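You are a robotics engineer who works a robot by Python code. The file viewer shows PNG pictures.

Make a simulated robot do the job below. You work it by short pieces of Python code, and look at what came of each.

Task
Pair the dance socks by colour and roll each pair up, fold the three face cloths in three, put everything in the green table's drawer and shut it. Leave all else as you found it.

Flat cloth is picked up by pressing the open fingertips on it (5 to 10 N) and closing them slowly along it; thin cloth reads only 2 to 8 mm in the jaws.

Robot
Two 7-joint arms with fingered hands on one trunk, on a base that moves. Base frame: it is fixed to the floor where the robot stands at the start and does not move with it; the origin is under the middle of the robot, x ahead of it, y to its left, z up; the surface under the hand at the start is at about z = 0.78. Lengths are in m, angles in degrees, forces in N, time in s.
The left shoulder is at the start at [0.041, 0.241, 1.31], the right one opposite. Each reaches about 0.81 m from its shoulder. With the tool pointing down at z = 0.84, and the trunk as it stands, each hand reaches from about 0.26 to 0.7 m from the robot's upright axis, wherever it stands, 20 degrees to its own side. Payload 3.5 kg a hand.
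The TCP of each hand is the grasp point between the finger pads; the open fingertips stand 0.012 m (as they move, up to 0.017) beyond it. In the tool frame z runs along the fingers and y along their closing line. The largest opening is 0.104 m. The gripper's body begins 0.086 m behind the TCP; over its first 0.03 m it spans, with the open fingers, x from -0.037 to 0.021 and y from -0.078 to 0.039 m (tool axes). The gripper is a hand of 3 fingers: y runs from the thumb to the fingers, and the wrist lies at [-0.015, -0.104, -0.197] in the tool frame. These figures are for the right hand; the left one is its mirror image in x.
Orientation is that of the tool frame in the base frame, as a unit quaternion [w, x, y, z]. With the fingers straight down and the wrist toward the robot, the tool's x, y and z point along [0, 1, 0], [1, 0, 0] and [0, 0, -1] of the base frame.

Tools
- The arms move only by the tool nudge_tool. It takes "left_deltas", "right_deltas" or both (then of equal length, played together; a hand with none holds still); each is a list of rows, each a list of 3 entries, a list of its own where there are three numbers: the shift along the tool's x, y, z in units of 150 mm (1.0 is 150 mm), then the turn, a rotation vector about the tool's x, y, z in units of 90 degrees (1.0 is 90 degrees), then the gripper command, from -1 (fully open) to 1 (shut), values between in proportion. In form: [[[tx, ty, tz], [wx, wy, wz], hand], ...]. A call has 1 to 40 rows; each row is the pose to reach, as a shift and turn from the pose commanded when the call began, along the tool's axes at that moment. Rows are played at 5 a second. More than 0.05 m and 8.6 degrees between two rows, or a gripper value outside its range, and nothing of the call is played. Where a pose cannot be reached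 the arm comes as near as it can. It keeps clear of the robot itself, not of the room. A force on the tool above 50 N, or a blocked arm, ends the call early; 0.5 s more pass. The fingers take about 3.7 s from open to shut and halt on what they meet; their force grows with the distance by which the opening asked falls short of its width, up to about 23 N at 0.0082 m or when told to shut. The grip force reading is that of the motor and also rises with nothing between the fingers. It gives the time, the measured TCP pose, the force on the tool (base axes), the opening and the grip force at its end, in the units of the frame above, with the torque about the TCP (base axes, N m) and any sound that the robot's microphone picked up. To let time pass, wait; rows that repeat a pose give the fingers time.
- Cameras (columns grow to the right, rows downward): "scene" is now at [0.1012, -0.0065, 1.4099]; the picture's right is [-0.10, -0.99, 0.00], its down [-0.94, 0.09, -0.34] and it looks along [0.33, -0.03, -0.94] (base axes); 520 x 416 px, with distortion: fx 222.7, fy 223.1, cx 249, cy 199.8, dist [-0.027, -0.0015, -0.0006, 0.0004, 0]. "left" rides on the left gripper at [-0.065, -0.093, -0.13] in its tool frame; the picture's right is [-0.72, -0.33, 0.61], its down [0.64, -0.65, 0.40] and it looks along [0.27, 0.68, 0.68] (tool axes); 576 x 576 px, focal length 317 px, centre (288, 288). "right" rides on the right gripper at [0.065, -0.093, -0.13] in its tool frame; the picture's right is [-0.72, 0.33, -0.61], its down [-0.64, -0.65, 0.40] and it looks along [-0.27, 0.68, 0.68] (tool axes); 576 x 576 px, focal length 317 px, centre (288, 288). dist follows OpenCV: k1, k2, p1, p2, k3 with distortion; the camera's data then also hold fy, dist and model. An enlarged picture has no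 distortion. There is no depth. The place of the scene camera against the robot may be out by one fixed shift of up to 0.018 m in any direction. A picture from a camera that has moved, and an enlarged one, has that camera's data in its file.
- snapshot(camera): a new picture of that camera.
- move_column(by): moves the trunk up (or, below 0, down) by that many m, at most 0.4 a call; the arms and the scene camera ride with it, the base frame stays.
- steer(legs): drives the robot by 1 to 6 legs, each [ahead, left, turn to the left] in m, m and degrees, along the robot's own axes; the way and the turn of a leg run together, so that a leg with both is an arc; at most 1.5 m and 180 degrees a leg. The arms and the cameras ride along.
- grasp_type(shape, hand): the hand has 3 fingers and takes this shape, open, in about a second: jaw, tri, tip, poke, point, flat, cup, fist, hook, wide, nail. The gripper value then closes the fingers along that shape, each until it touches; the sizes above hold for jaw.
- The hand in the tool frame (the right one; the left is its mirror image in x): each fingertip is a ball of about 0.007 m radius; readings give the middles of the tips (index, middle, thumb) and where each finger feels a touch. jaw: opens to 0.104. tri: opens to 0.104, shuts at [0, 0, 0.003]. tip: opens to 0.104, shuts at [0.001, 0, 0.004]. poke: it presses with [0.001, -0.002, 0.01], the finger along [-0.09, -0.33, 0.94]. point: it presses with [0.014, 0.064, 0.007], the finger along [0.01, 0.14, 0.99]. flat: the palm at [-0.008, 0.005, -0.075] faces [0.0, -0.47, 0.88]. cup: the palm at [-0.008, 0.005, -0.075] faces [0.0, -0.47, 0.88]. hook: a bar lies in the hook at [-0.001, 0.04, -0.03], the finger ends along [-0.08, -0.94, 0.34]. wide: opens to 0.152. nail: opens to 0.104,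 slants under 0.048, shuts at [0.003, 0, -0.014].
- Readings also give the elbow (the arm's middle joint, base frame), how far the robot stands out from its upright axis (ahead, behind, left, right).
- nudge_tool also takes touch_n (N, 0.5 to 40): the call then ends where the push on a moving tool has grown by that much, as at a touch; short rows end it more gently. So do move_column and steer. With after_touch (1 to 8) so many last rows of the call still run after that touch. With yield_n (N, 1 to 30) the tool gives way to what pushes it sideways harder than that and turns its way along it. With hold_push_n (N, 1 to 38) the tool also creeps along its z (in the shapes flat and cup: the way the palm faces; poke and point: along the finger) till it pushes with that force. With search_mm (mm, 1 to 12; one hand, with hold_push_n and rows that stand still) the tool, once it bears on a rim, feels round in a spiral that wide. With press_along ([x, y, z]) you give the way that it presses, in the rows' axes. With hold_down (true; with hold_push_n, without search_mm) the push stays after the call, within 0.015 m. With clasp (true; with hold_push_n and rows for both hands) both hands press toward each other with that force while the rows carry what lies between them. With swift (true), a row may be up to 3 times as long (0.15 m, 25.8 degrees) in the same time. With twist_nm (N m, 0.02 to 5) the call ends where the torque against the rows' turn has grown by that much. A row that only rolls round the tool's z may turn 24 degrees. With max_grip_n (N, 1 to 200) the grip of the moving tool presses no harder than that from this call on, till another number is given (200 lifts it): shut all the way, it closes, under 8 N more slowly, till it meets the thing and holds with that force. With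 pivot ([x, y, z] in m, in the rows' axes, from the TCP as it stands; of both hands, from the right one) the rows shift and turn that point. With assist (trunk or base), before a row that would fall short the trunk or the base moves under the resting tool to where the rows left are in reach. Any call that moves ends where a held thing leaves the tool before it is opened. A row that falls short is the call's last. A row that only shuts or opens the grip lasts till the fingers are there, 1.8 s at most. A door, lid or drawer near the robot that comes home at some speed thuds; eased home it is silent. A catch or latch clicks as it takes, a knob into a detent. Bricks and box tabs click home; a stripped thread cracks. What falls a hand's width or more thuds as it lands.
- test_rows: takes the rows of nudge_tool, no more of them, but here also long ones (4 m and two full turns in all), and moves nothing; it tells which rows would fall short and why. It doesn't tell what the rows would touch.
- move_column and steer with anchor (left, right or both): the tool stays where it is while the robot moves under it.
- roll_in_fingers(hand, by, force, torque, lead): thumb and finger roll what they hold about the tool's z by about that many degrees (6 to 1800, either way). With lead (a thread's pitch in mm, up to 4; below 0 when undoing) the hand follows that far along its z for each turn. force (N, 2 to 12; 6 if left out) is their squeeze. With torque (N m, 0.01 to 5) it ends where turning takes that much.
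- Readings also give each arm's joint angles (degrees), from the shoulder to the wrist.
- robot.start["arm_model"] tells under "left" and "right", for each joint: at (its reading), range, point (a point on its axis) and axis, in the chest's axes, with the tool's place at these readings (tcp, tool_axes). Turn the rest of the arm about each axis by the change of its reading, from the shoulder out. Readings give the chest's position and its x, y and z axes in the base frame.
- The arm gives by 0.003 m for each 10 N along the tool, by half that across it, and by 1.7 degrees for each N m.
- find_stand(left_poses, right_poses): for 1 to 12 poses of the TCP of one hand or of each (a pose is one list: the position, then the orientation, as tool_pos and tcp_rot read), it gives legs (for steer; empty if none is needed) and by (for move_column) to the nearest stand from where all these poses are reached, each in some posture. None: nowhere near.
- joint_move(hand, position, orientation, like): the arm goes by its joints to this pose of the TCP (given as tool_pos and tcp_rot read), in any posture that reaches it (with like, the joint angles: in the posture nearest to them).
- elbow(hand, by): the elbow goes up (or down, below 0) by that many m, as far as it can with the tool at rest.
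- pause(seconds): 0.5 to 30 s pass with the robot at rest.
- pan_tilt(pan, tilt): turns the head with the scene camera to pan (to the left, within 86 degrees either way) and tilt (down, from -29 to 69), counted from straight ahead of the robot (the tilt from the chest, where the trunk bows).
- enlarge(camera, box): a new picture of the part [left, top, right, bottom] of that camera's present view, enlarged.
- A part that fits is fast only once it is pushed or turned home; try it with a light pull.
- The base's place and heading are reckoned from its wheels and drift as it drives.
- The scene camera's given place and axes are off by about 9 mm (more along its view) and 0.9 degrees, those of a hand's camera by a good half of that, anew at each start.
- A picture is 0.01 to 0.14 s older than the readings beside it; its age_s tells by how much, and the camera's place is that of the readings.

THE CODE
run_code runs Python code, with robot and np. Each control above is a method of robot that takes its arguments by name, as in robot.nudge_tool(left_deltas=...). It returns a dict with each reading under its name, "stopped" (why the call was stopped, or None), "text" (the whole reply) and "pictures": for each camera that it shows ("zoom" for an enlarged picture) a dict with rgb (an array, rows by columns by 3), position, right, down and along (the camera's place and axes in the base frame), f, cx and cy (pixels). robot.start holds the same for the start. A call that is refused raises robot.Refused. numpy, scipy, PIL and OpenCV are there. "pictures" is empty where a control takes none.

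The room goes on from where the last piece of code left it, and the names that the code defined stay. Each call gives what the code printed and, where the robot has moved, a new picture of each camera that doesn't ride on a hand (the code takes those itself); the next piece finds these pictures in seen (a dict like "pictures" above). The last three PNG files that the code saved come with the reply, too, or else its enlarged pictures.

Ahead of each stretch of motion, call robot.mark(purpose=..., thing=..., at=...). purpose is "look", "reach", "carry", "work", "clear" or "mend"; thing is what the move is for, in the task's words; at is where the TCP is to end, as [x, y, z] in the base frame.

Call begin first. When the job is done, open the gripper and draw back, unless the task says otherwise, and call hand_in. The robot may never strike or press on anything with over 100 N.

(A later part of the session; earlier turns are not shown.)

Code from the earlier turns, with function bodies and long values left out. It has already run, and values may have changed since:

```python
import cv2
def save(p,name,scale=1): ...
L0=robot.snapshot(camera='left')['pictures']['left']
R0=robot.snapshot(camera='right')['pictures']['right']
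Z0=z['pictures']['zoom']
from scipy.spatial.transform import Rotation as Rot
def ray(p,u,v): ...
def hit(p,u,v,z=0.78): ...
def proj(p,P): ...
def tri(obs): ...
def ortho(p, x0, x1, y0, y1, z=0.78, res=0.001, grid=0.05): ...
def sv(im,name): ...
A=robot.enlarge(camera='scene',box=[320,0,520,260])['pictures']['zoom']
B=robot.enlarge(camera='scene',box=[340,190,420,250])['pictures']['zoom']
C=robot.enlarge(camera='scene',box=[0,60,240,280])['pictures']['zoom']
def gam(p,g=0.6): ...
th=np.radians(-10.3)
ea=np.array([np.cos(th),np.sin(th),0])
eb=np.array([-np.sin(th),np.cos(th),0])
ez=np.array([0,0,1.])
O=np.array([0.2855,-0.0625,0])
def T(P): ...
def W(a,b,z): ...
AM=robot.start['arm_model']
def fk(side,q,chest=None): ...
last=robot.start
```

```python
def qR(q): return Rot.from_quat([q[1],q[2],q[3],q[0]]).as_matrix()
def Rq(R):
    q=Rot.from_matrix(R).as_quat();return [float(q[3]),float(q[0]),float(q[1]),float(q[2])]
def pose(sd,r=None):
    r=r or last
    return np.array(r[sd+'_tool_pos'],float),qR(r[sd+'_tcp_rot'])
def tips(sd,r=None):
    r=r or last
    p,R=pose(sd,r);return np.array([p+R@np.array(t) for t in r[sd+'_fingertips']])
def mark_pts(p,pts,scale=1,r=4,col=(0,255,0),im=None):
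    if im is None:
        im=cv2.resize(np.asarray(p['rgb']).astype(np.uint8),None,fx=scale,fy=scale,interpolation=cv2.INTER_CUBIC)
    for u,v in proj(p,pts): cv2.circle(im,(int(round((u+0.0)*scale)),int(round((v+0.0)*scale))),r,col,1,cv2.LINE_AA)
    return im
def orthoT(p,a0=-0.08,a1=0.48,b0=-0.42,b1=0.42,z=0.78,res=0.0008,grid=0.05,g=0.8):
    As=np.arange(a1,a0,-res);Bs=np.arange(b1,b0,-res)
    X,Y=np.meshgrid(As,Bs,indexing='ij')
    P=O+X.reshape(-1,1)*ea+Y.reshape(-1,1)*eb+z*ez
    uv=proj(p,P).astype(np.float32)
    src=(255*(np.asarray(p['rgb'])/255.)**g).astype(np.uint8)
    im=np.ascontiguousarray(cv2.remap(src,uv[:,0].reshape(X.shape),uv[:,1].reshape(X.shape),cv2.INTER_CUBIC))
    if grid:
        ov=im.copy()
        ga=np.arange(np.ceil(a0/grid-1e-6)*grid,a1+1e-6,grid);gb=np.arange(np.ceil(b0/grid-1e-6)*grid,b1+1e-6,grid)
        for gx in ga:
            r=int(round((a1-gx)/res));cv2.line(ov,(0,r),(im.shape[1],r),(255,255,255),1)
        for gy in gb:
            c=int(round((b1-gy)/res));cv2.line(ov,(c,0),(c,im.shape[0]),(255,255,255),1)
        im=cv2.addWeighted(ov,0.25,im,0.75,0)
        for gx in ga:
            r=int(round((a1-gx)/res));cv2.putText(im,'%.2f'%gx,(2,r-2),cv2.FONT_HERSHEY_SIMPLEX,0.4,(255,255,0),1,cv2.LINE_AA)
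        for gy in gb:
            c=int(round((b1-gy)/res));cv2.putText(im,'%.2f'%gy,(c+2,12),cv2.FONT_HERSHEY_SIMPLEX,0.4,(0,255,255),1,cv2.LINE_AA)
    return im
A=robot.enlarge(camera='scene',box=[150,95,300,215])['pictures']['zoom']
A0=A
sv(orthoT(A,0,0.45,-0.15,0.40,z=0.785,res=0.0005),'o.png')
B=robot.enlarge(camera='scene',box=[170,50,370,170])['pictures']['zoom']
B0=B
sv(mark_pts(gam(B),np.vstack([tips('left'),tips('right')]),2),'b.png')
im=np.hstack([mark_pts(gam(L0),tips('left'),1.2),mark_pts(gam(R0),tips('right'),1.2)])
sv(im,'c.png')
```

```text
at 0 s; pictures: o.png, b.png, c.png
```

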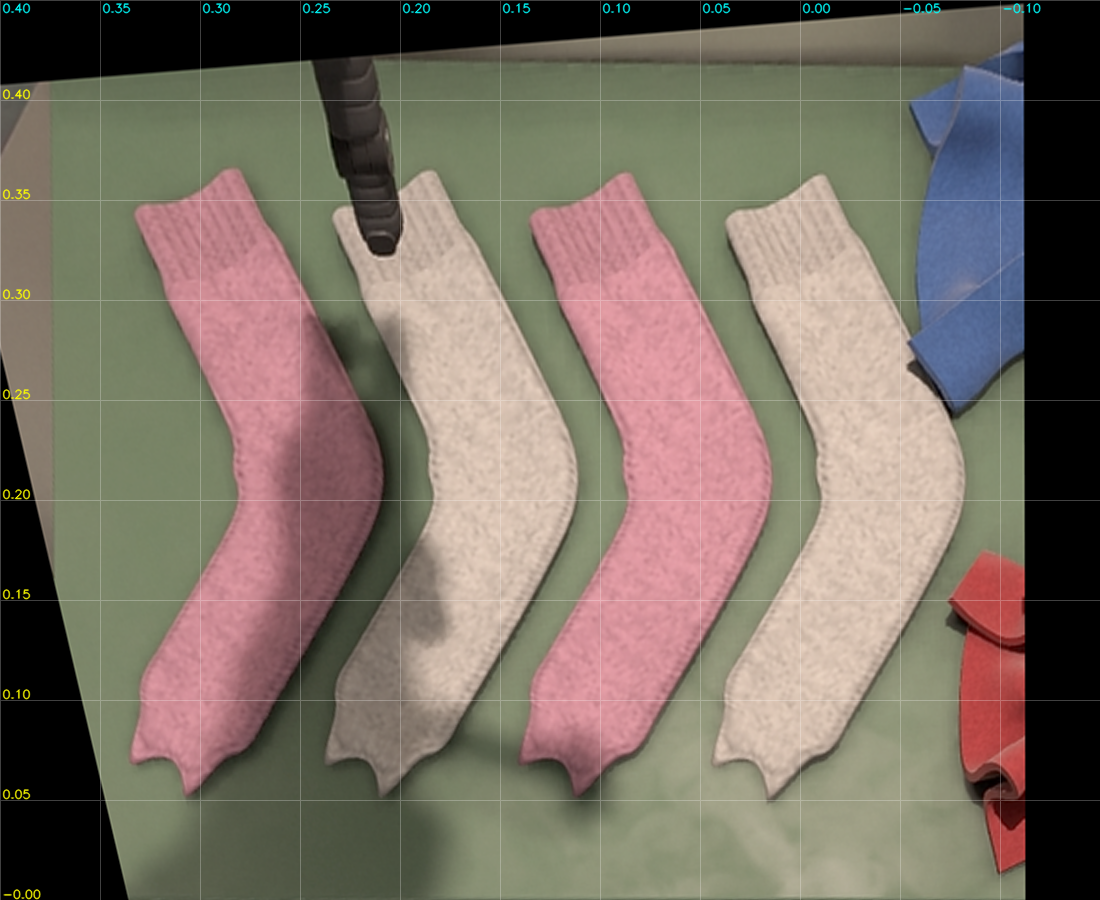

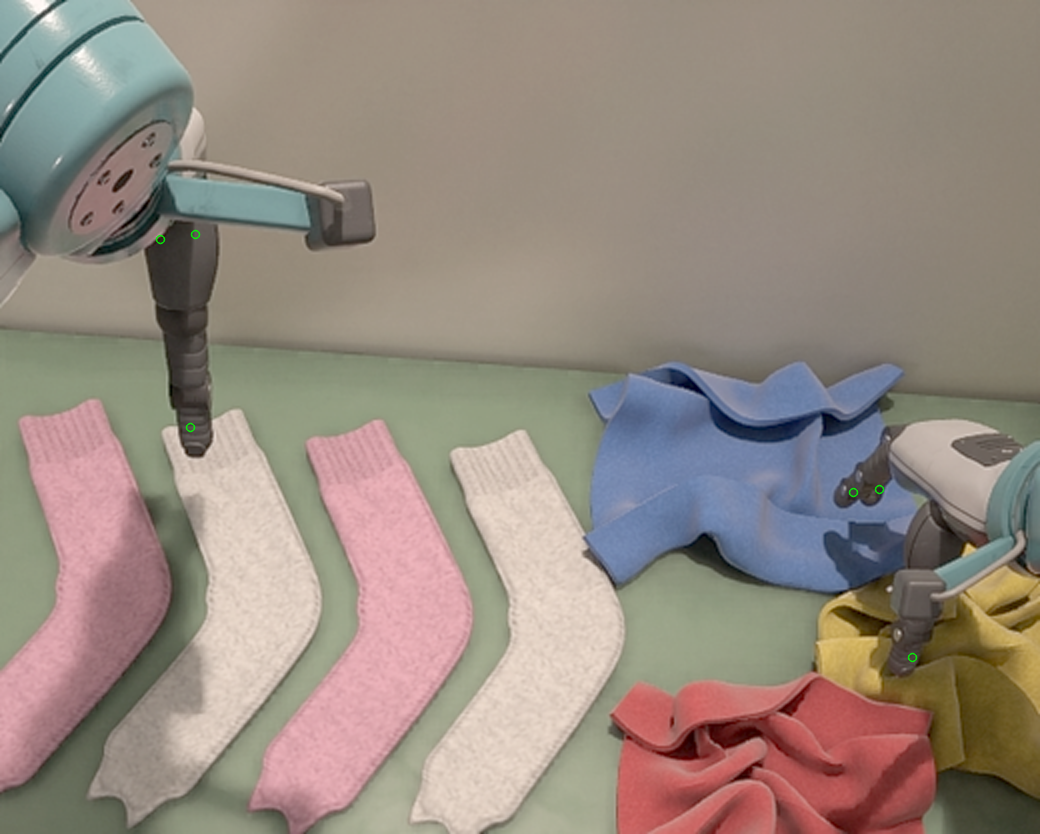

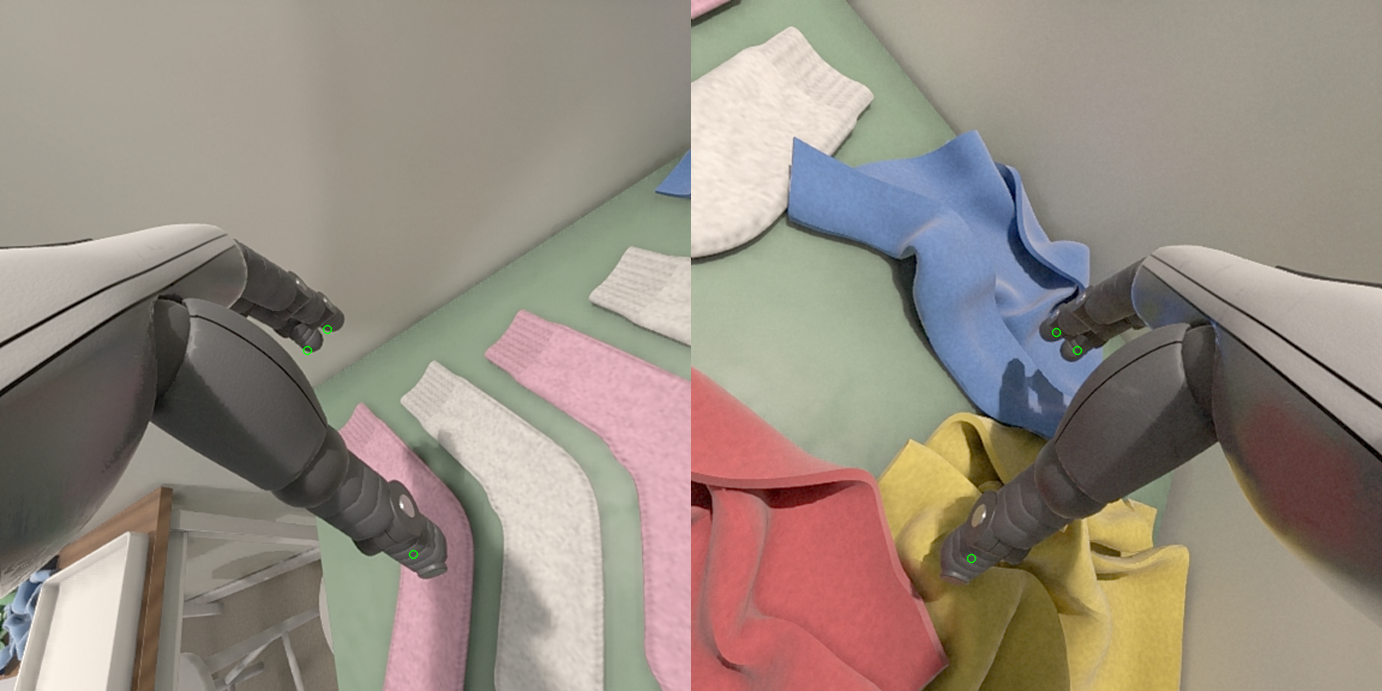

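```python
from scipy.spatial.transform import Slerp
from scipy.interpolate import PchipInterpolator
from scipy.optimize import least_squares
def RD(yaw,tilt=0,lean=0):
    ps=np.radians(yaw)+th
    R=np.array([[-np.sin(ps),np.cos(ps),0],[np.cos(ps),np.sin(ps),0],[0,0,-1.]]).T
    return R@Rot.from_euler('x',-tilt,degrees=True).as_matrix()@Rot.from_euler('y',lean,degrees=True).as_matrix()
G={'left':0.104,'right':0.104}
GMAX={'left':0.104,'right':0.104}
def gcmd(sd,gap): return float(np.clip(1-2*gap/GMAX[sd],-1,1))
def cmd_pose(sd):
    p,R=pose(sd);F=np.array(last[sd+'_contact_force'],float)
    if np.linalg.norm(F)>2.5:
        Ft=R.T@F;p=p-R@(Ft*np.array([0.00015,0.00015,0.0003]))
    return p,R
def rows_of(sd,tr):
    p0,R0_=cmd_pose(sd);rows=[]
    for p,R,g in tr:
        rows.append([[float(x) for x in R0_.T@(p-p0)/0.15],[float(x) for x in Rot.from_matrix(R0_.T@R).as_rotvec()/(np.pi/2)],gcmd(sd,g)])
    return rows
def curve(sd,wps,start=None):
    # wps: list of (p,R,gap); None keeps the former value. returns function of s in 0..1 and knots
    if start is None:
        p0,R0_=cmd_pose(sd);start=(p0,R0_,G[sd])
    P=[start[0]];Rs=[start[1]];Gs=[start[2]]
    for p,R,g in wps:
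        P.append(P[-1] if p is None else np.array(p,float));Rs.append(Rs[-1] if R is None else R);Gs.append(Gs[-1] if g is None else g)
    return np.array(P),Rs,np.array(Gs)
def plan(L=None,R=None,v=0.15,w=30,vg=0.026,nmin=1,ease=True,starts=None,n=None):
    cs={}
    if L is not None: cs['left']=curve('left',L,starts and starts.get('left'))
    if R is not None: cs['right']=curve('right',R,starts and starts.get('right'))
    m=len(next(iter(cs.values()))[0])
    assert all(len(c[0])==m for c in cs.values())
    vs=v if hasattr(v,'__len__') else [v]*(m-1)
    dt=np.zeros(m-1)
    for P,Rs,Gs in cs.values():
        for i in range(m-1):
            ang=np.degrees(Rot.from_matrix(Rs[i].T@Rs[i+1]).magnitude())
            dt[i]=max(dt[i],np.linalg.norm(P[i+1]-P[i])/vs[i],ang/w,abs(Gs[i+1]-Gs[i])/vg,0.05)
    t=np.r_[0,np.cumsum(dt)];Tt=t[-1]
    N=n or max(nmin,int(np.ceil(Tt/0.2))+(1 if ease else 0))
    while True:
        u=np.arange(1,N+1)/N
        if ease and N>=4:
            k=min(0.3,1.5/N);uu=np.linspace(0,1,2001);sp=np.minimum(1,np.minimum(uu,1-uu)/k+0.15);cum=np.cumsum(sp);cum=(cum-cum[0])/(cum[-1]-cum[0]);u=np.interp(u,uu,cum)
        out={};ok=True
        for sd,(P,Rs,Gs) in cs.items():
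            ts=np.clip(u*Tt,0,Tt)
            pp=PchipInterpolator(t,P)(ts);rr=Slerp(t,Rot.from_matrix(np.array(Rs)))(ts).as_matrix();gg=np.interp(ts,t,Gs)
            out[sd]=[(pp[i],rr[i],gg[i]) for i in range(N)]
            pa=np.vstack([P[0],pp]);ra=[Rs[0]]+list(rr)
            if np.linalg.norm(np.diff(pa,axis=0),axis=1).max()>0.047 or max(np.degrees(Rot.from_matrix(ra[i].T@ra[i+1]).magnitude()) for i in range(N))>8.0: ok=False
        if ok: return out
        N+=1
def brief(r=None):
    r=r or last
    print('t',r.get('t'),'stopped:',r.get('stopped'))
    for sd in('left','right'):
        p,R=pose(sd,r);yy=R[:,1];xx=R[:,0]
        yaw=np.degrees(np.arctan2(-xx@ea,xx@eb))
        print(' ',sd[0],'T',T(p).round(4),'yaw %.0f'%yaw,'zt',np.array([R[:,2]@ea,R[:,2]@eb,R[2,2]]).round(2),'F',r[sd+'_contact_force'],'gap',r[sd+'_finger_gap'],'gf',r[sd+'_grasp_force'],'elb',T(r[sd+'_elbow']).round(2),'q',np.round(r[sd+'_joint angles']).astype(int).tolist())
    known=('t:','left_tool','right_tool','left_tcp','right_tcp','left_contact','right_contact','left_ft','right_ft','left_finger_gap','right_finger_gap','left_grasp','right_grasp','left_shape','right_shape','left_fingertips','right_fingertips','left_joint','right_joint','left_elbow','right_elbow','trunk travel','robot x','stands out','chest','head pan')
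    for l in r['text'].split('\n'):
        if l.strip() and not l.startswith(known): print('   >',l)
def upd(r):
    global last
    last={**last,**r};last['text']=r['text'];last['stopped']=r.get('stopped');return r
def play(tr,quiet=False,**kw):
    N=len(next(iter(tr.values())))
    nch=int(np.ceil(N/40));sz=int(np.ceil(N/nch))
    for i in range(0,N,sz):
        args={sd+'_deltas':rows_of(sd,t[i:i+sz]) for sd,t in tr.items()}
        r=upd(robot.nudge_tool(**args,**kw))
        for sd,t in tr.items(): G[sd]=t[i:i+sz][-1][2]
        if r.get('stopped'): break
    if not quiet: brief()
    return r
def go(L=None,R=None,v=0.15,w=35,vg=0.026,nmin=1,ease=True,hold=0,quiet=False,**kw):
    tr=plan(L,R,v,w,vg,nmin,ease)
    for sd in tr: tr[sd]=tr[sd]+[tr[sd][-1]]*hold
    return play(tr,quiet,**kw)
def test(L=None,R=None):
    args={}
    for sd,wps in(('left',L),('right',R)):
        if wps is not None:
            P,Rs,Gs=curve(sd,wps);args[sd+'_deltas']=rows_of(sd,list(zip(P[1:],Rs[1:],Gs[1:])))
    r=robot.test_rows(**args);print(r['text']);return r
def ik(sd,p,R,q0=None,elb=None):
    q0=np.array(q0 if q0 is not None else last[sd+'_joint angles'],float);rg=np.array(AM[sd]['range'])
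    def f(q):
        pp,RR,pts=fk(sd,q)
        e=np.r_[(pp-p)*100,Rot.from_matrix(R.T@RR).as_rotvec()*20,(q-q0)*0.002]
        if elb is not None: e=np.r_[e,(T(pts[3])[1]-elb)*3]
        return e
    s=least_squares(f,np.clip(q0,rg[:,0]+1,rg[:,1]-1),bounds=(rg[:,0],rg[:,1]))
    pp,RR,pts=fk(sd,s.x)
    return s.x,np.linalg.norm(pp-p),np.degrees(Rot.from_matrix(R.T@RR).magnitude()),T(pts[3]),T(pts[5])
def mk(purpose,thing,at): robot.mark(purpose=purpose,thing=thing,at=[float(x) for x in at])
SP=0.0975
for k in(2,0,3,1):
    print(k)
    for sd,p,R in(('left',W(0.305,0.283-k*SP,0.80),RD(-67)),('right',W(0.115,0.294-k*SP,0.80),RD(63))):
        print(sd,[np.round(x,2) for x in ik(sd,p,R)])
test(L=[(W(0.305,0.283-k*SP,0.80),RD(-67),0.04) for k in(2,0,3,1)],R=[(W(0.115,0.294-k*SP,0.80),RD(63),0.04) for k in(2,0,3,1)])
```

```text
2
left [array([ 56.95, -12.72, -31.64,  11.4 ,  60.91, -41.12, -80.82]), np.float64(0.04), np.float64(9.69), array([-0.04,  0.22,  1.16]), array([0.2 , 0.19, 1.02])]
right [array([ 15.23,  -0.37, -32.36,  81.01,  20.72, -56.94, -24.94]), np.float64(0.0), np.float64(0.0), array([-0.13, -0.19,  1.02]), array([ 0.08, -0.  ,  1.  ])]
0
left [array([ 58.61,   3.37, -24.08,  11.39,  64.9 , -51.25, -96.43]), np.float64(0.05), np.float64(11.29), array([-0.04,  0.31,  1.16]), array([0.2 , 0.36, 1.02])]
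right [array([ 51.37, -23.  , -89.32,  27.44,  46.31, -26.36,  11.97]), np.float64(0.01), np.float64(2.08), array([-0.04, -0.04,  1.13]), array([0.07, 0.18, 1.  ])]
3
left [array([ 55.52, -20.45, -38.23,  11.38,  59.36, -34.01, -71.57]), np.float64(0.06), np.float64(11.35), array([-0.04,  0.18,  1.16]), array([0.19, 0.1 , 1.02])]
right [array([  9.12,  13.  , -27.4 ,  92.53,  31.79, -58.65, -30.17]), np.float64(0.0), np.float64(0.0), array([-0.14, -0.26,  1.02]), array([ 0.08, -0.1 ,  1.  ])]
1
left [array([ 57.96,  -4.65, -26.77,  11.4 ,  62.57, -47.1 , -89.1 ]), np.float64(0.04), np.float64(9.58), array([-0.03,  0.26,  1.16]), array([0.21, 0.27, 1.02])]
right [array([ 23.13, -15.48, -32.97,  60.51,  11.36, -50.25, -21.67]), np.float64(0.0), np.float64(0.0), array([-0.11, -0.1 ,  1.05]), array([0.08, 0.1 , 1.  ])]
left hand would fall short: row 1, 2, 3, 4 (row 1: the arm is stretched; short by 0.06 m and 20.0 degrees; the last pose is in reach with the trunk moved by -0.2 m; with assist the robot looks for a place from which the rows are in reach)
right hand would fall short: row 2 (row 2: joint 2 at its end (1 is at the shoulder); short by 0.024 m and 0.0 degrees; another posture of the arm reaches the last pose; with assist the robot looks for a place from which the rows are in reach)
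left fingertips at the last pose, as now bent (base frame): [[0.626, 0.007, 0.797], [0.643, 0.01, 0.796], [0.606, 0.123, 0.798]]
right fingertips at the last pose, as now bent (base frame): [[0.464, 0.16, 0.797], [0.478, 0.151, 0.796], [0.398, 0.063, 0.798]]
at 0 s; pictures: scene
```

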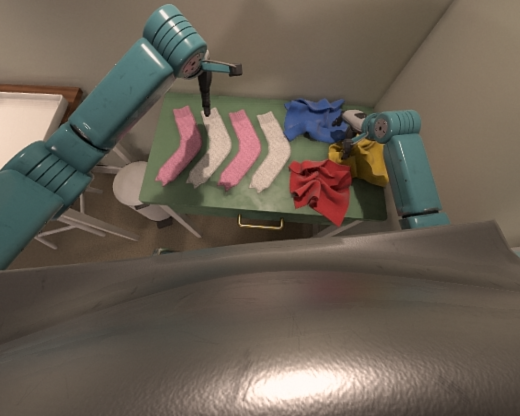

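```python
B=robot.enlarge(camera='scene',box=[125,215,205,275])['pictures']['zoom']
save(gam(B),'b.png',2)
def PQ(p,R): return [float(x) for x in p]+Rq(R)
r=robot.find_stand(left_poses=[PQ(W(0.305,0.283-k*SP,0.80),RD(-67)) for k in(2,0,3,1)],right_poses=[PQ(W(0.115,0.294-k*SP,0.80),RD(63)) for k in(2,0,3,1)])
print(r['text'])
r=robot.find_stand(left_poses=[PQ(W(0.305,0.283-k*SP,0.80),RD(-67)) for k in(2,0,3,1)])
print(r['text'])
```

```text
legs: [[0.15, 0.075, 0.0], [0.0, 0.0, -15.0]]
by: -0.1
legs: [[0.15, 0.0, 0.0]]
by: -0.2
at 0 s; pictures: scene, b.png
```

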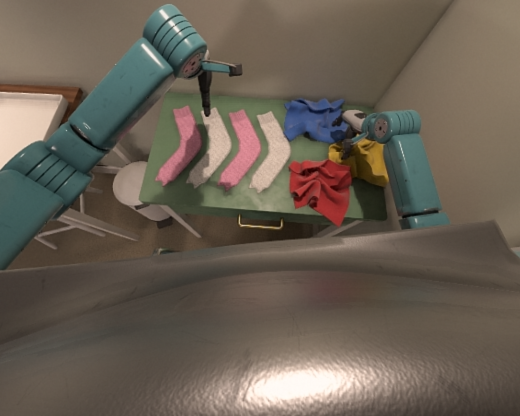

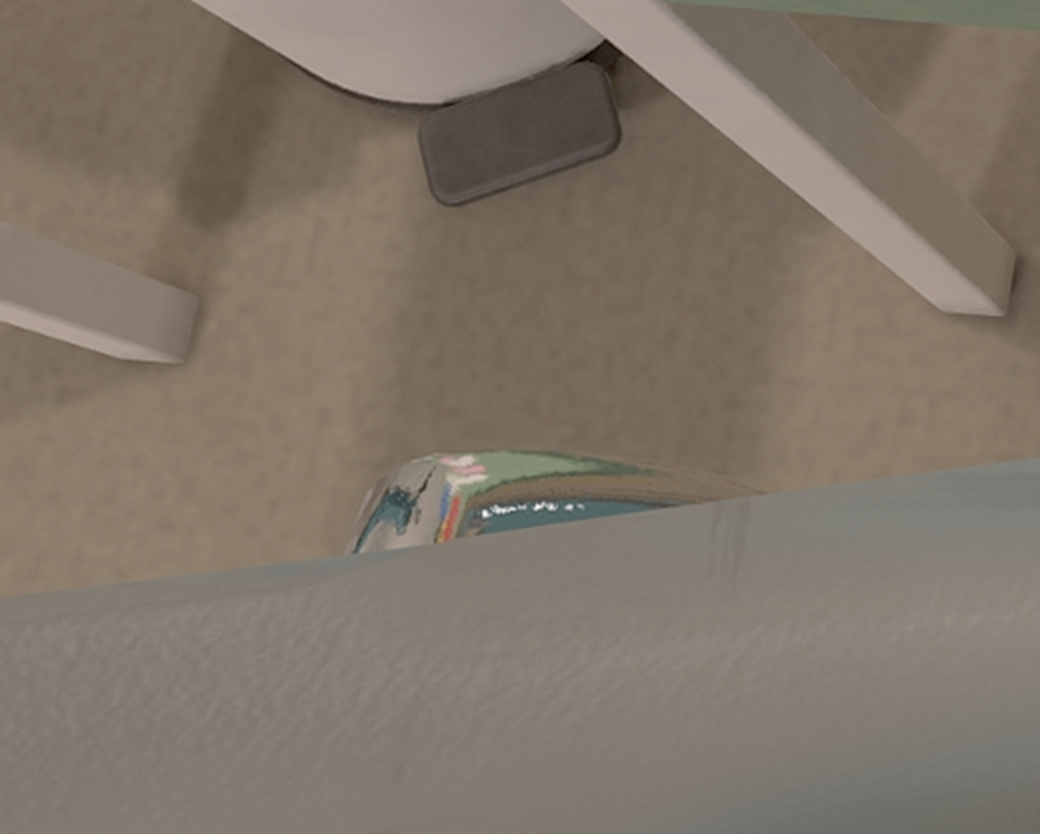

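```python
mk('reach','pink sock',W(0.115,0.099,0.86))
go(R=[(np.array([0.465,-0.32,0.89]),None,0.095),(np.array([0.40,-0.17,0.99]),RD(45),0.06)],L=[(np.array([0.53,0.07,0.9956]),RD(-3),0.095),(np.array([0.50,0.10,0.9956]),RD(-30),0.06)],v=0.2)
r=upd(robot.steer(legs=[[0.012,0.12,-10.2]]));brief();print(r['robot x, y, heading'],r['stands out'])
r=upd(robot.move_column(by=-0.12));brief();print(r['chest position'],r['chest axes'],r['stands out'],r['trunk travel left (down, up)'])
```

```text
t 2.8 stopped: stopped in row 6 (right hand): the arm was blocked (forearm on something outside); the commanded pose is now the measured one
  l T [0.2077 0.1834 0.9963] yaw -11 zt [ 0.    0.01 -1.  ] F [0.3, 0.2, 0.9] gap 0.038 gf 22.1 elb [-0.1   0.39  1.12] q [48, 23, -52, 99, 30, -78, 32]
  r T [ 0.2026 -0.1922  0.9279] yaw 21 zt [-0.    0.02 -1.  ] F [0.2, 0.0, -0.2] gap 0.0426 gf 17.1 elb [-0.14 -0.31  1.03] q [7, 20, 2, 112, 25, -78, -4]
   > left joints allow a turn about the tool's z of: [110.0, -70.0]
   > right joints allow a turn about the tool's z of: [70.0, -190.0]
   > the right forearm leant on something, up to 67 N
   > hardest press of base, trunk or arm so far: 64 N
   > stops so far: 1
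   > stopped in row 6 (right hand): the arm was blocked (forearm on something outside); the commanded pose is now the measured one
t 4.4 stopped: None
  l T [0.2312 0.2153 0.9954] yaw -21 zt [ 0.  0. -1.] F [0.0, 0.6, 0.6] gap 0.0798 gf 0.1 elb [-0.04  0.47  1.12] q [48, 23, -51, 99, 30, -77, 32]
  r T [ 0.1614 -0.1535  0.9282] yaw 11 zt [ 0.    0.02 -1.  ] F [-0.3, 0.0, -0.4] gap 0.0771 gf 0.0 elb [-0.2  -0.21  1.03] q [7, 20, 2, 112, 25, -78, -4]
   > hardest press of base, trunk or arm so far: 64 N
   > stops so far: 1
[0.023, 0.1196, -9.9] [0.6, 0.24, 0.41, 0.4]
t 6.4 stopped: None
  l T [0.2308 0.2154 0.8765] yaw -21 zt [ 0.01  0.   -1.  ] F [0.1, 0.7, 0.6] gap 0.0798 gf 0.0 elb [-0.04  0.45  0.96] q [42, 18, -40, 107, 22, -85, 25]
  r T [ 0.1612 -0.1533  0.8091] yaw 11 zt [ 0.    0.02 -1.  ] F [0.3, -0.1, -0.2] gap 0.0771 gf 0.0 elb [-0.2  -0.26  0.93] q [6, 31, -4, 119, 29, -74, 8]
   > hardest press of base, trunk or arm so far: 64 N
   > stops so far: 1
[0.0716, 0.1098, 1.1915] [[0.9754, -0.1714, -0.1389], [0.1731, 0.9849, -0.0001], [0.1368, -0.024, 0.9903]] [0.6, 0.24, 0.39, 0.46] [-0.285, 0.469]
at 6 s; hardest press of base, trunk or arm so far: 64 N; pictures: scene
```

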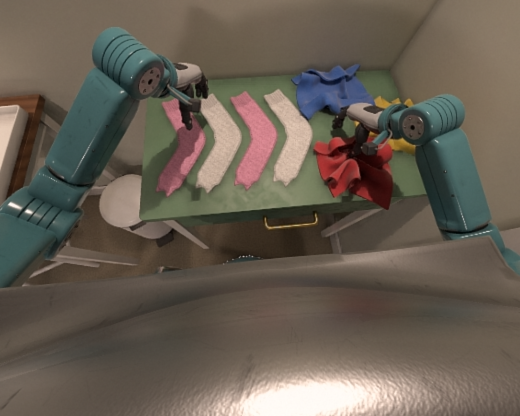

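```python
class Stop(Exception): pass
_play=play
def play(tr,quiet=False,**kw):
    r=_play(tr,quiet,**kw)
    if r.get('stopped') and not ('touch_n' in kw and 'touch' in str(r['stopped'])):
        if quiet: brief()
        raise Stop(r['stopped'])
    return r
def zoom(box,cam='scene'): return robot.enlarge(camera=cam,box=[int(x) for x in box])['pictures']['zoom']
def snap(cam): return robot.snapshot(camera=cam)['pictures'][cam]
A1=zoom([130,50,440,240])
sv(orthoT(A1,z=0.783),'o.png')
L1=snap('left');R1=snap('right')
sv(np.hstack([mark_pts(gam(L1,.8),tips('left'),1.2),mark_pts(gam(R1,.8),tips('right'),1.2)]),'c.png')
print(last['text'])
```

```text
t: 6.4
left_tool_pos: [0.5511, 0.1082, 0.8765]
left_tcp_rot: [0.001, 0.872, 0.489, 0.004]
left_contact_force: [0.1, 0.7, 0.6]
left_ft_torque: [-0.07, 0.06, -0.03]
left_finger_gap: 0.0798
left_grasp_force: 0.0
left_shape: jaw
left_fingertips: [[-0.007, 0.0463, 0.0039], [0.0107, 0.0454, 0.0043], [-0.0003, -0.0475, 0.0031]]
left_joint angles: [42.2, 18.3, -40.1, 106.7, 22.4, -85.2, 25.0]
left_elbow: [0.326, 0.388, 0.96]
right_tool_pos: [0.4167, -0.2422, 0.8091]
right_tcp_rot: [-0.004, 0.702, 0.712, 0.007]
right_contact_force: [0.3, -0.1, -0.2]
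right_ft_torque: [0.03, 0.03, -0.01]
right_finger_gap: 0.0771
right_grasp_force: 0.0
right_shape: jaw
right_fingertips: [[0.0062, 0.0454, 0.0034], [-0.0117, 0.0462, 0.0041], [-0.0002, -0.0466, 0.0028]]
right_joint angles: [6.3, 30.8, -3.5, 118.7, 29.1, -73.9, 7.6]
right_elbow: [0.044, -0.285, 0.928]
trunk travel left (down, up): [-0.285, 0.469]
robot x, y, heading: [0.023, 0.1201, -9.9]
stands out: [0.6, 0.24, 0.39, 0.46]
chest position: [0.0716, 0.1098, 1.1915]
chest axes: [[0.9754, -0.1714, -0.1389], [0.1731, 0.9849, -0.0001], [0.1368, -0.024, 0.9903]]
head pan, tilt: [-5.8, 70.4]
hardest press of base, trunk or arm so far: 64 N
stops so far: 1
at 6 s; hardest press of base, trunk or arm so far: 64 N; pictures: o.png, c.png
```

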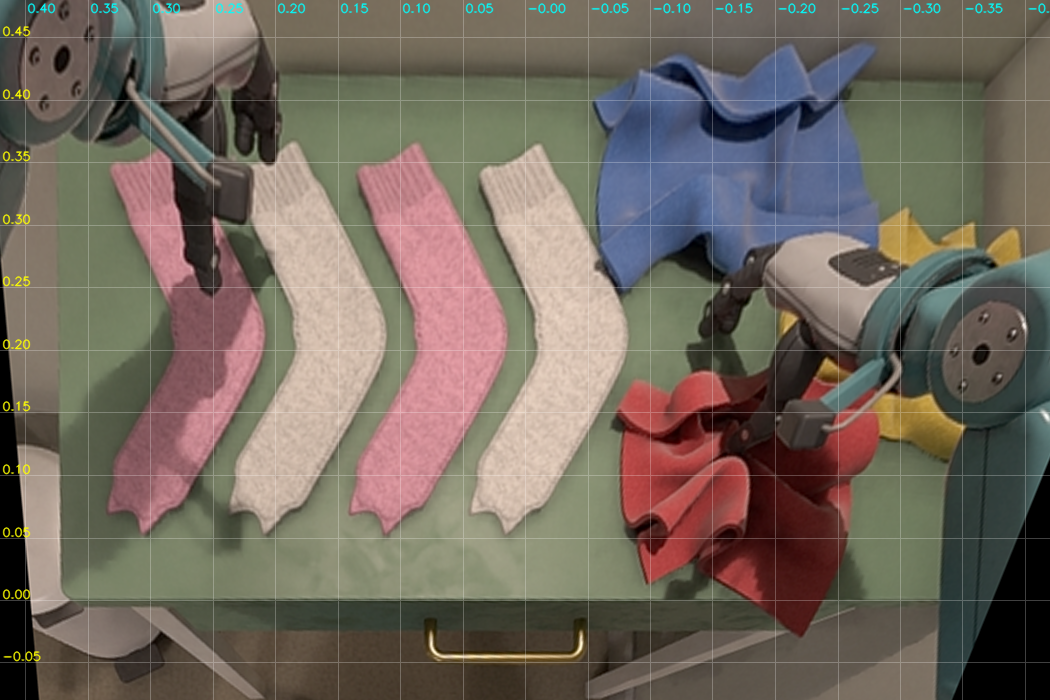

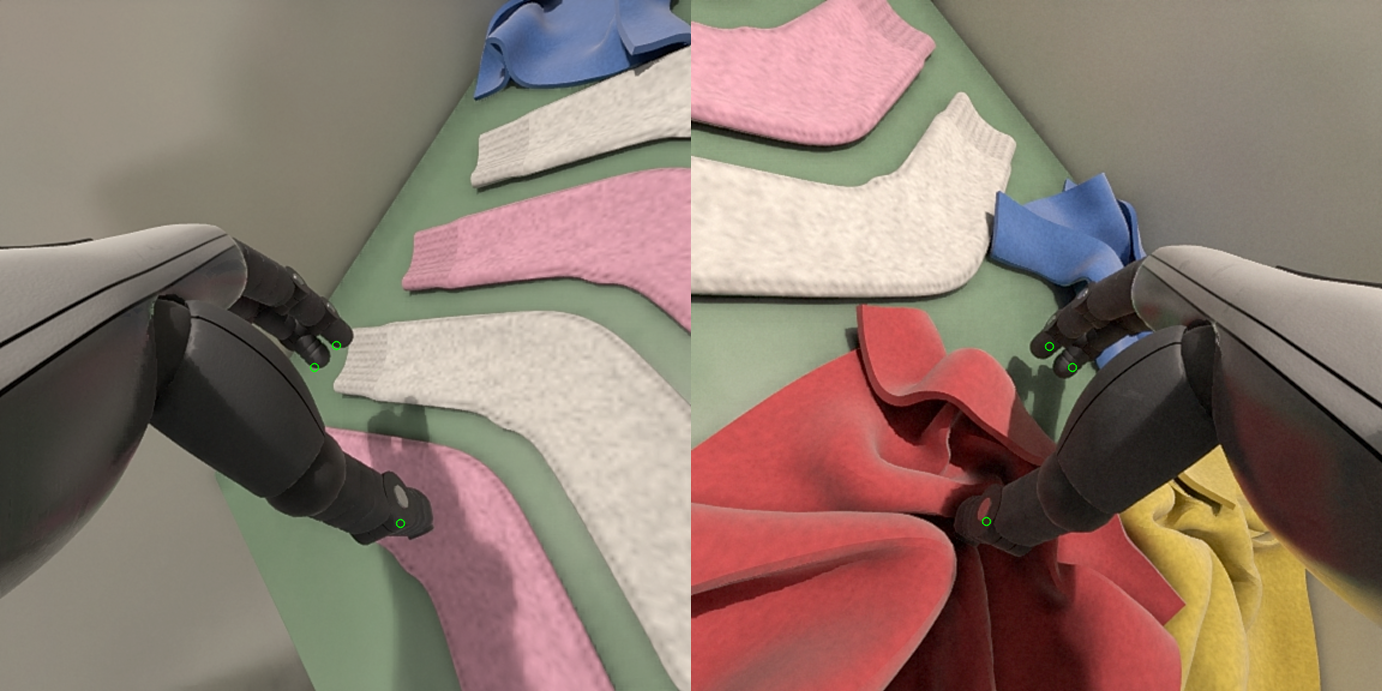

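```python
pl=W(0.306,0.284-2*SP,0.815);pr=W(0.116,0.295-2*SP,0.815)
for sd,p,R in(('left',pl,RD(-67)),('right',pr,RD(63)),('right',W(0.165,-0.14,0.85),RD(12)),('right',W(0.15,-0.04,0.86),RD(35))):
    print(sd,[np.round(x,2) for x in ik(sd,p,R)])
r=test(L=[(pl,RD(-67),0.034),(pl+2*SP*eb,RD(-67),0.034),(pl-SP*eb,RD(-67),0.034)],R=[(pr,RD(63),0.034),(pr+2*SP*eb,RD(63),0.034),(pr-SP*eb,RD(63),0.034)])
```

```text
left [array([ 61.25,  -7.81, -35.6 ,  42.22,  48.15, -63.33, -43.62]), np.float64(0.0), np.float64(0.01), array([0.03, 0.32, 1.03]), array([0.28, 0.19, 1.01])]
right [array([ 23.75,  14.63, -34.56, 113.52,  35.45, -81.66, -18.06]), np.float64(0.0), np.float64(0.0), array([-0.12, -0.17,  0.91]), array([0.08, 0.  , 1.01])]
right [array([ 11.67,  31.25,  -4.92, 123.4 ,  29.55, -82.72,  10.31]), np.float64(0.0), np.float64(0.0), array([-0.17, -0.26,  0.93]), array([ 0.07, -0.18,  1.05])]
right [array([ 19.16,  27.34, -17.18, 124.55,  35.49, -85.48,  -0.22]), np.float64(0.0), np.float64(0.0), array([-0.14, -0.24,  0.93]), array([ 0.07, -0.11,  1.06])]
left hand would fall short: row 3 (row 3: the arm is stretched; short by 0.041 m and 0.0 degrees; the last pose is in reach with the trunk moved by -0.15 m; with assist the robot looks for a place from which the rows are in reach)
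left fingertips at the last pose, as now bent (base frame): [[0.59, -0.172, 0.809], [0.606, -0.169, 0.809], [0.575, -0.08, 0.811]]
right fingertips at the last pose, as now bent (base frame): [[0.423, -0.042, 0.81], [0.437, -0.052, 0.81], [0.372, -0.119, 0.811]]
at 6 s; hardest press of base, trunk or arm so far: 64 N; pictures: scene
```

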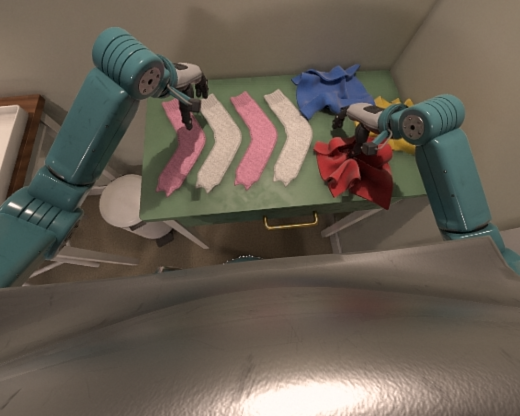

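```python
G['left']=0.08;G['right']=0.077
mk('reach','pink sock',pr)
go(L=[(W(0.245,0.195,0.874),RD(-28),0.07),(W(0.28,0.13,0.85),RD(-50),0.05),(pl,RD(-67),0.034)],
   R=[(W(0.163,-0.143,0.85),RD(14),0.07),(W(0.145,-0.01,0.858),RD(42),0.05),(pr,RD(63),0.034)],v=0.17)
L2=snap('left');R2=snap('right');last2=dict(last)
A2=zoom([130,50,440,240])
sv(np.hstack([mark_pts(gam(L2,.8),np.vstack([tips('left'),tips('left')*[1,1,0]+[0,0,0.784]]),1.2),mark_pts(gam(R2,.8),np.vstack([tips('right'),tips('right')*[1,1,0]+[0,0,0.784]]),1.2)]),'c.png')
sv(mark_pts(gam(A2,.8),np.vstack([tips('left'),tips('right')]),2),'b.png')
```

```text
t 9.0 stopped: None
  l T [0.3061 0.0885 0.8136] yaw -67 zt [ 0.  0. -1.] F [0.0, -0.1, 0.9] gap 0.0342 gf 0.0 elb [0.04 0.33 1.04] q [65, -4, -50, 42, 60, -58, -40]
  r T [0.1163 0.0996 0.8142] yaw 63 zt [ 0. -0. -1.] F [1.1, -0.3, 0.3] gap 0.0332 gf 0.0 elb [-0.11 -0.18  0.92] q [26, 17, -38, 113, 37, -80, -15]
   > left joints allow a turn about the tool's z of: [10.0, -100.0]
   > right joints allow a turn about the tool's z of: [70.0, -110.0]
   > hardest press of base, trunk or arm so far: 64 N
   > stops so far: 1
at 9 s; hardest press of base, trunk or arm so far: 64 N; pictures: scene, c.png, b.png
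```

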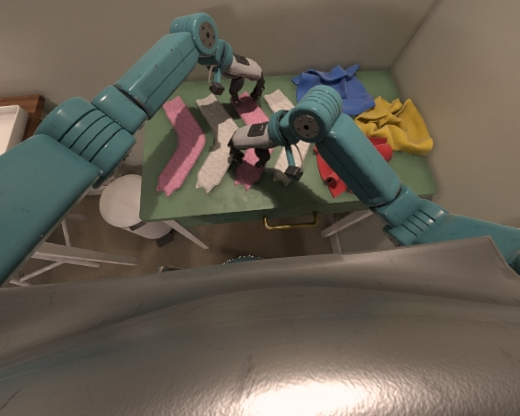

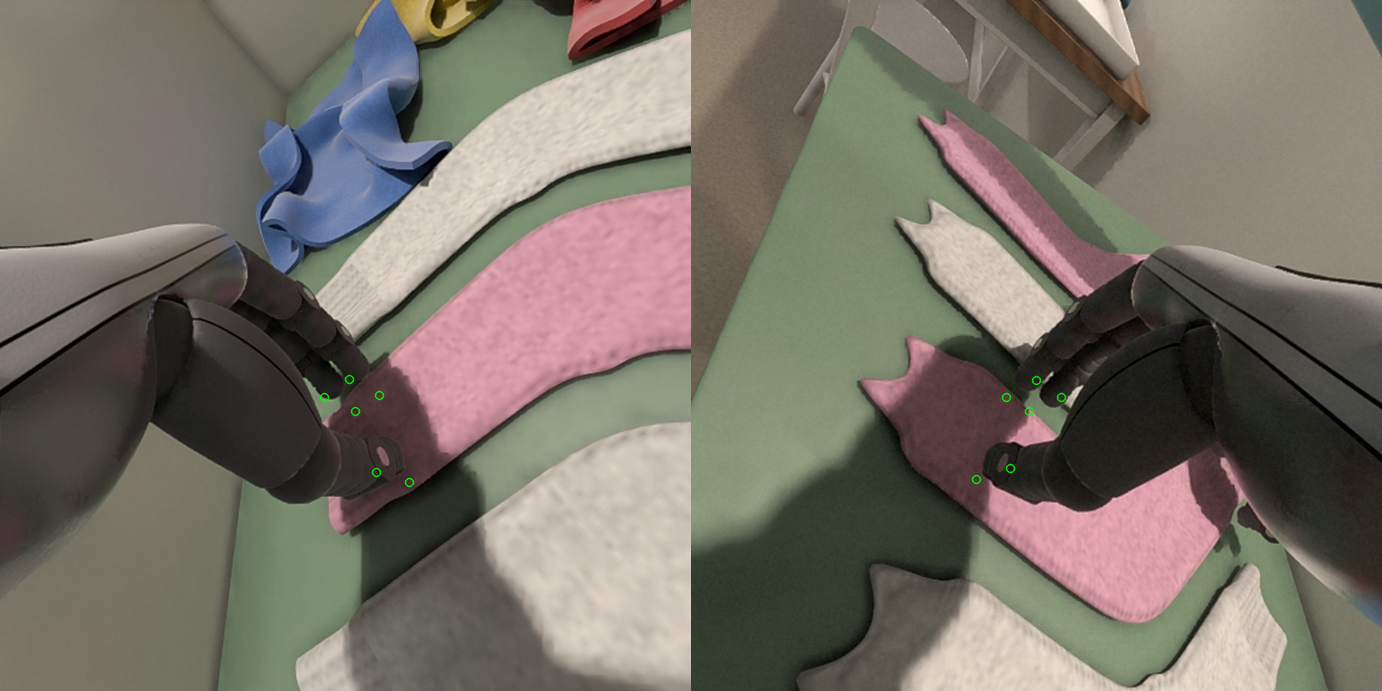

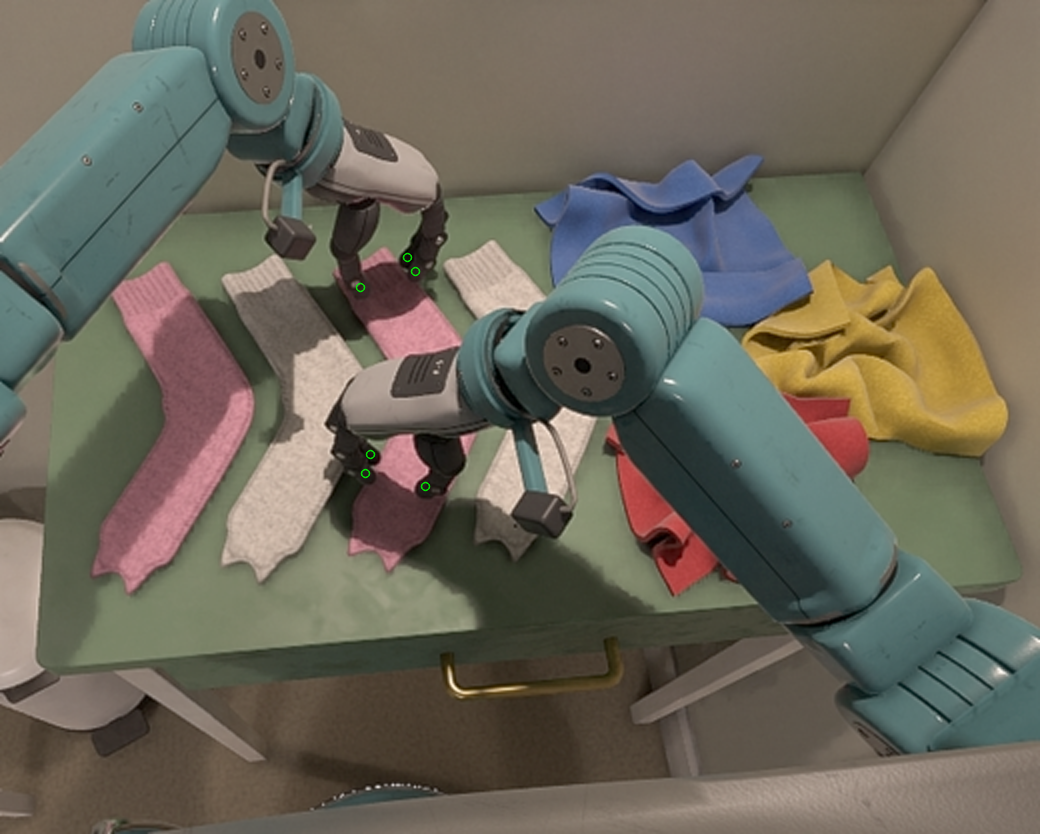

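```python
def still(sd,gaps,dz=0,dp=None):
    p,R=cmd_pose(sd)
    return [(p+np.array([0,0,dz]),R,g) for g in gaps]
tr={sd:still(sd,[0.034]*8,-0.008) for sd in('left','right')}
r=play(tr,hold_push_n=6)
print(r['left_fingertips'],r['right_fingertips'])
print(tips('left').round(4),tips('right').round(4))
```

```text
t 11.0 stopped: None
  l T [0.306  0.0891 0.7976] yaw -67 zt [ 0.  0. -1.] F [0.0, 0.1, 1.2] gap 0.0347 gf 0.0 elb [0.04 0.32 1.04] q [64, -5, -49, 38, 61, -56, -43]
  r T [0.1167 0.1002 0.7926] yaw 63 zt [ 0. -0. -1.] F [-0.8, 0.2, 6.9] gap 0.0344 gf 0.0 elb [-0.11 -0.18  0.91] q [24, 18, -39, 110, 36, -76, -17]
   > left_mean force: [0.01, 0.36, 0.92]
   > right_mean force: [0.0, 0.17, 2.62]
   > left joints allow a turn about the tool's z of: [0.0, -100.0]
   > right joints allow a turn about the tool's z of: [60.0, -110.0]
   > hardest press of base, trunk or arm so far: 64 N
   > stops so far: 1
[[-0.0058, 0.0239, 0.0039], [0.0105, 0.0241, 0.0038], [0.0, -0.0256, 0.003]] [[0.0065, 0.0245, 0.0038], [-0.0111, 0.0243, 0.0043], [-0.0002, -0.025, 0.0027]]
[[ 0.6022 -0.0541  0.7936]
 [ 0.6181 -0.0506  0.7938]
 [ 0.5968 -0.0045  0.7946]] [[ 0.4279  0.0386  0.7887]
 [ 0.4418  0.0277  0.7883]
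 [ 0.4032 -0.0048  0.79  ]]
at 11 s; hardest press of base, trunk or arm so far: 64 N; pictures: scene
```

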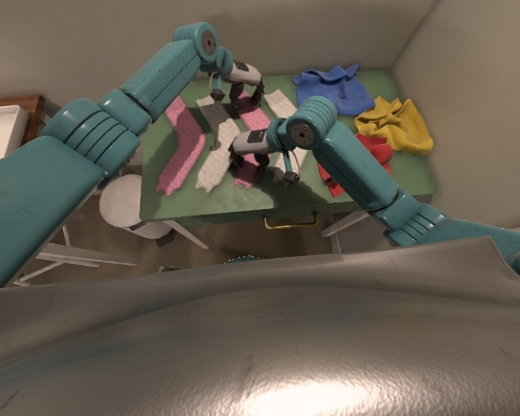

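```python
gaps=[0.034]*5+list(np.linspace(0.034,0,9)[1:])+[0,0]
tr={sd:still(sd,gaps) for sd in('left','right')}
r=play(tr,hold_push_n=6)
print(r['left_fingertips'],r['right_fingertips'])
def hands(name='c.png',g=0.7,sc=1.2):
    global Lc,Rc
    Lc=snap('left');Rc=snap('right')
    sv(np.hstack([cv2.resize(gam(x,g)['rgb'],None,fx=sc,fy=sc,interpolation=cv2.INTER_CUBIC) for x in(Lc,Rc)]),name)
hands()
save(gam(zoom([170,70,320,200]),0.8),'b.png',2)
```

```text
t 16.5 stopped: None
  l T [0.307  0.0883 0.7915] yaw -67 zt [ 0. -0. -1.] F [0.8, 0.0, 6.2] gap 0.0073 gf 23.4 elb [0.04 0.32 1.04] q [64, -6, -49, 35, 61, -55, -45]
  r T [0.1159 0.1004 0.7914] yaw 63 zt [ 0.  0. -1.] F [-1.1, -1.0, 7.5] gap 0.0057 gf 22.8 elb [-0.12 -0.18  0.91] q [24, 18, -39, 110, 36, -75, -17]
   > left_mean force: [-0.4, 0.19, 5.11]
   > right_mean force: [0.15, -0.05, 5.84]
   > left joints allow a turn about the tool's z of: [0.0, -90.0]
   > right joints allow a turn about the tool's z of: [60.0, -110.0]
   > hardest press of base, trunk or arm so far: 64 N
   > stops so far: 1
[[-0.0049, 0.0101, 0.0028], [0.0112, 0.0083, 0.0025], [-0.0015, -0.0031, 0.001]] [[0.0052, 0.0083, 0.0033], [-0.0111, 0.0065, 0.0021], [-0.0003, -0.0024, 0.0008]]
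at 17 s; hardest press of base, trunk or arm so far: 64 N; pictures: scene, c.png, b.png
```

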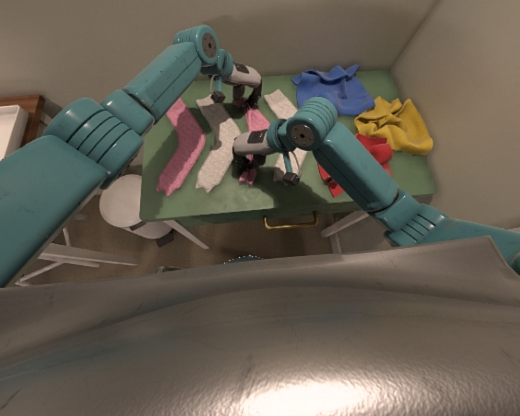

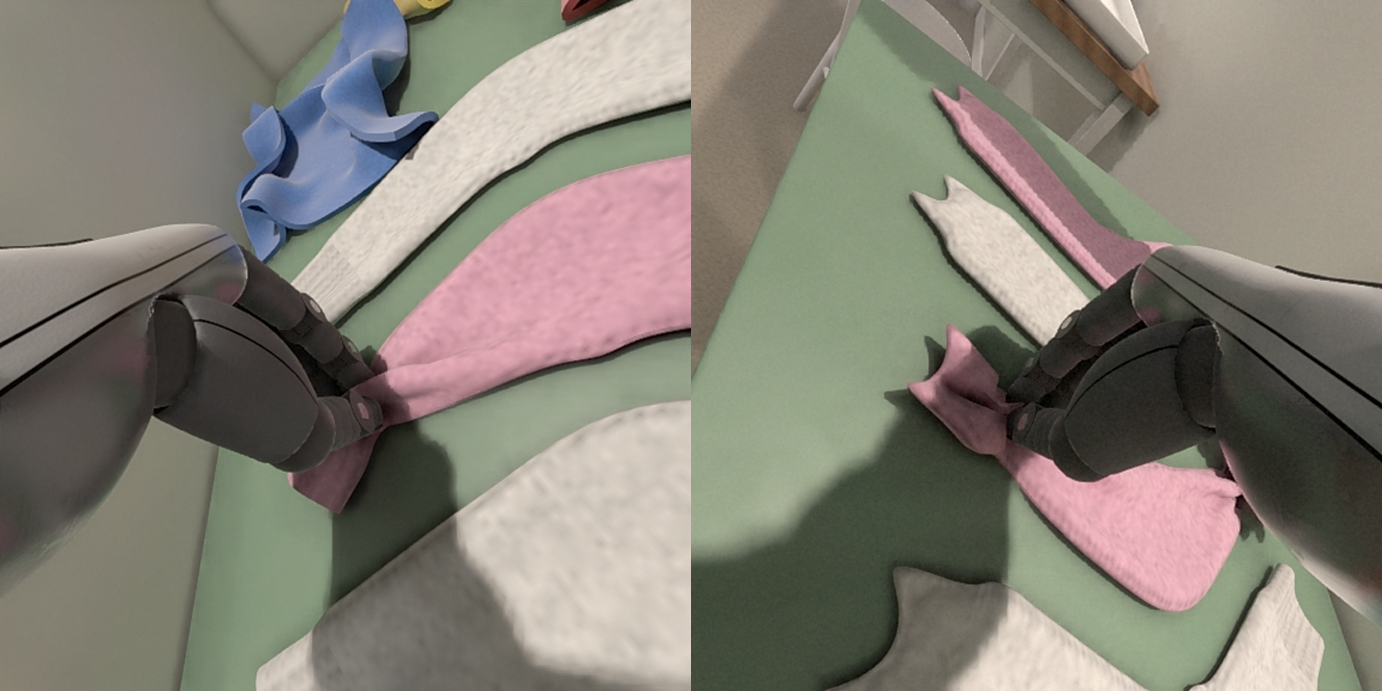

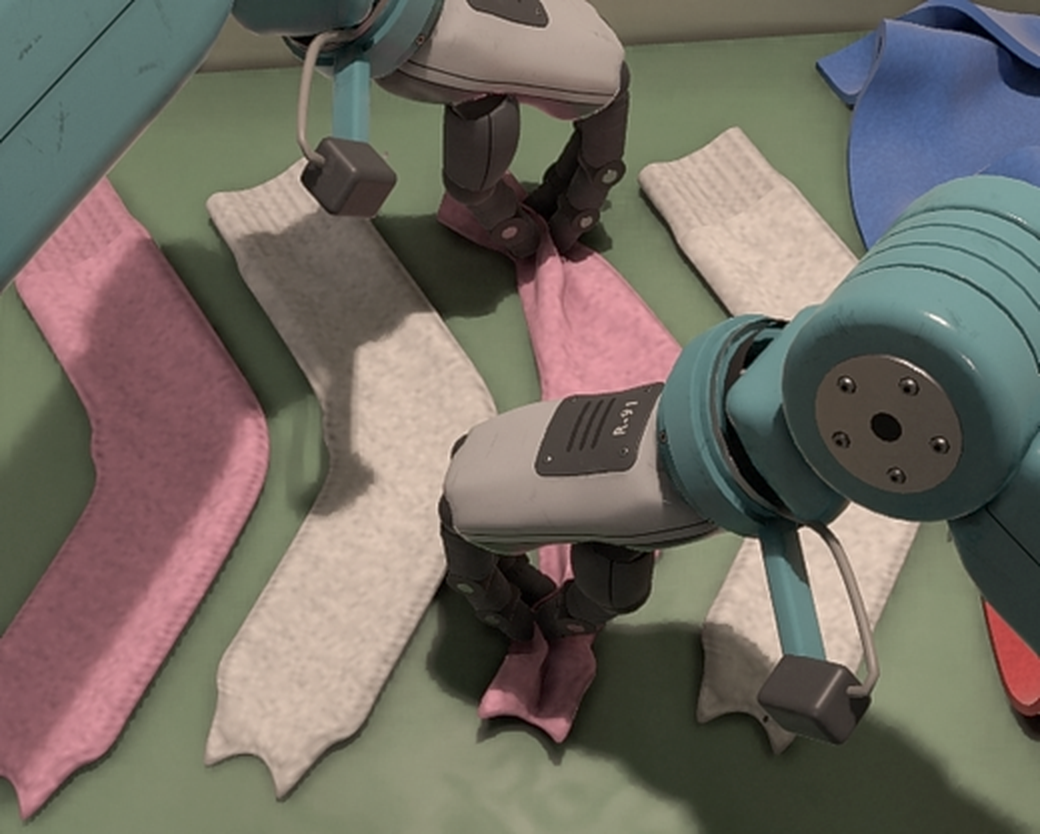

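```python
def at(sd): return T(pose(sd)[0])
gl=np.array([0.3065,0.0885]);gr=np.array([0.116,0.1004])
mk('carry','pink sock',W(gr[0],gr[1]+2*SP,0.797))
go(L=[(W(gl[0],gl[1]+0.004,0.825),None,0),(W(gl[0],gl[1]+0.04,0.858),None,0)],R=[(W(gr[0],gr[1]+0.004,0.825),None,0),(W(gr[0],gr[1]+0.04,0.858),None,0)],v=0.08)
hands()
save(gam(zoom([150,60,320,200]),0.8),'b.png',2)
```

```text
t 18.5 stopped: None
  l T [0.3059 0.1286 0.8573] yaw -67 zt [-0.  0. -1.] F [0.4, 0.1, 0.2] gap 0.0071 gf 22.8 elb [0.05 0.39 1.05] q [68, 7, -56, 56, 68, -63, -33]
  r T [0.1165 0.1393 0.858 ] yaw 63 zt [ 0. -0. -1.] F [0.1, 0.7, -0.3] gap 0.0055 gf 23.0 elb [-0.07 -0.15  0.93] q [33, 12, -42, 115, 35, -86, -7]
   > left joints allow a turn about the tool's z of: [20.0, -120.0]
   > right joints allow a turn about the tool's z of: [70.0, -110.0]
   > hardest press of base, trunk or arm so far: 64 N
   > stops so far: 1
at 19 s; hardest press of base, trunk or arm so far: 64 N; pictures: scene, c.png, b.png
```

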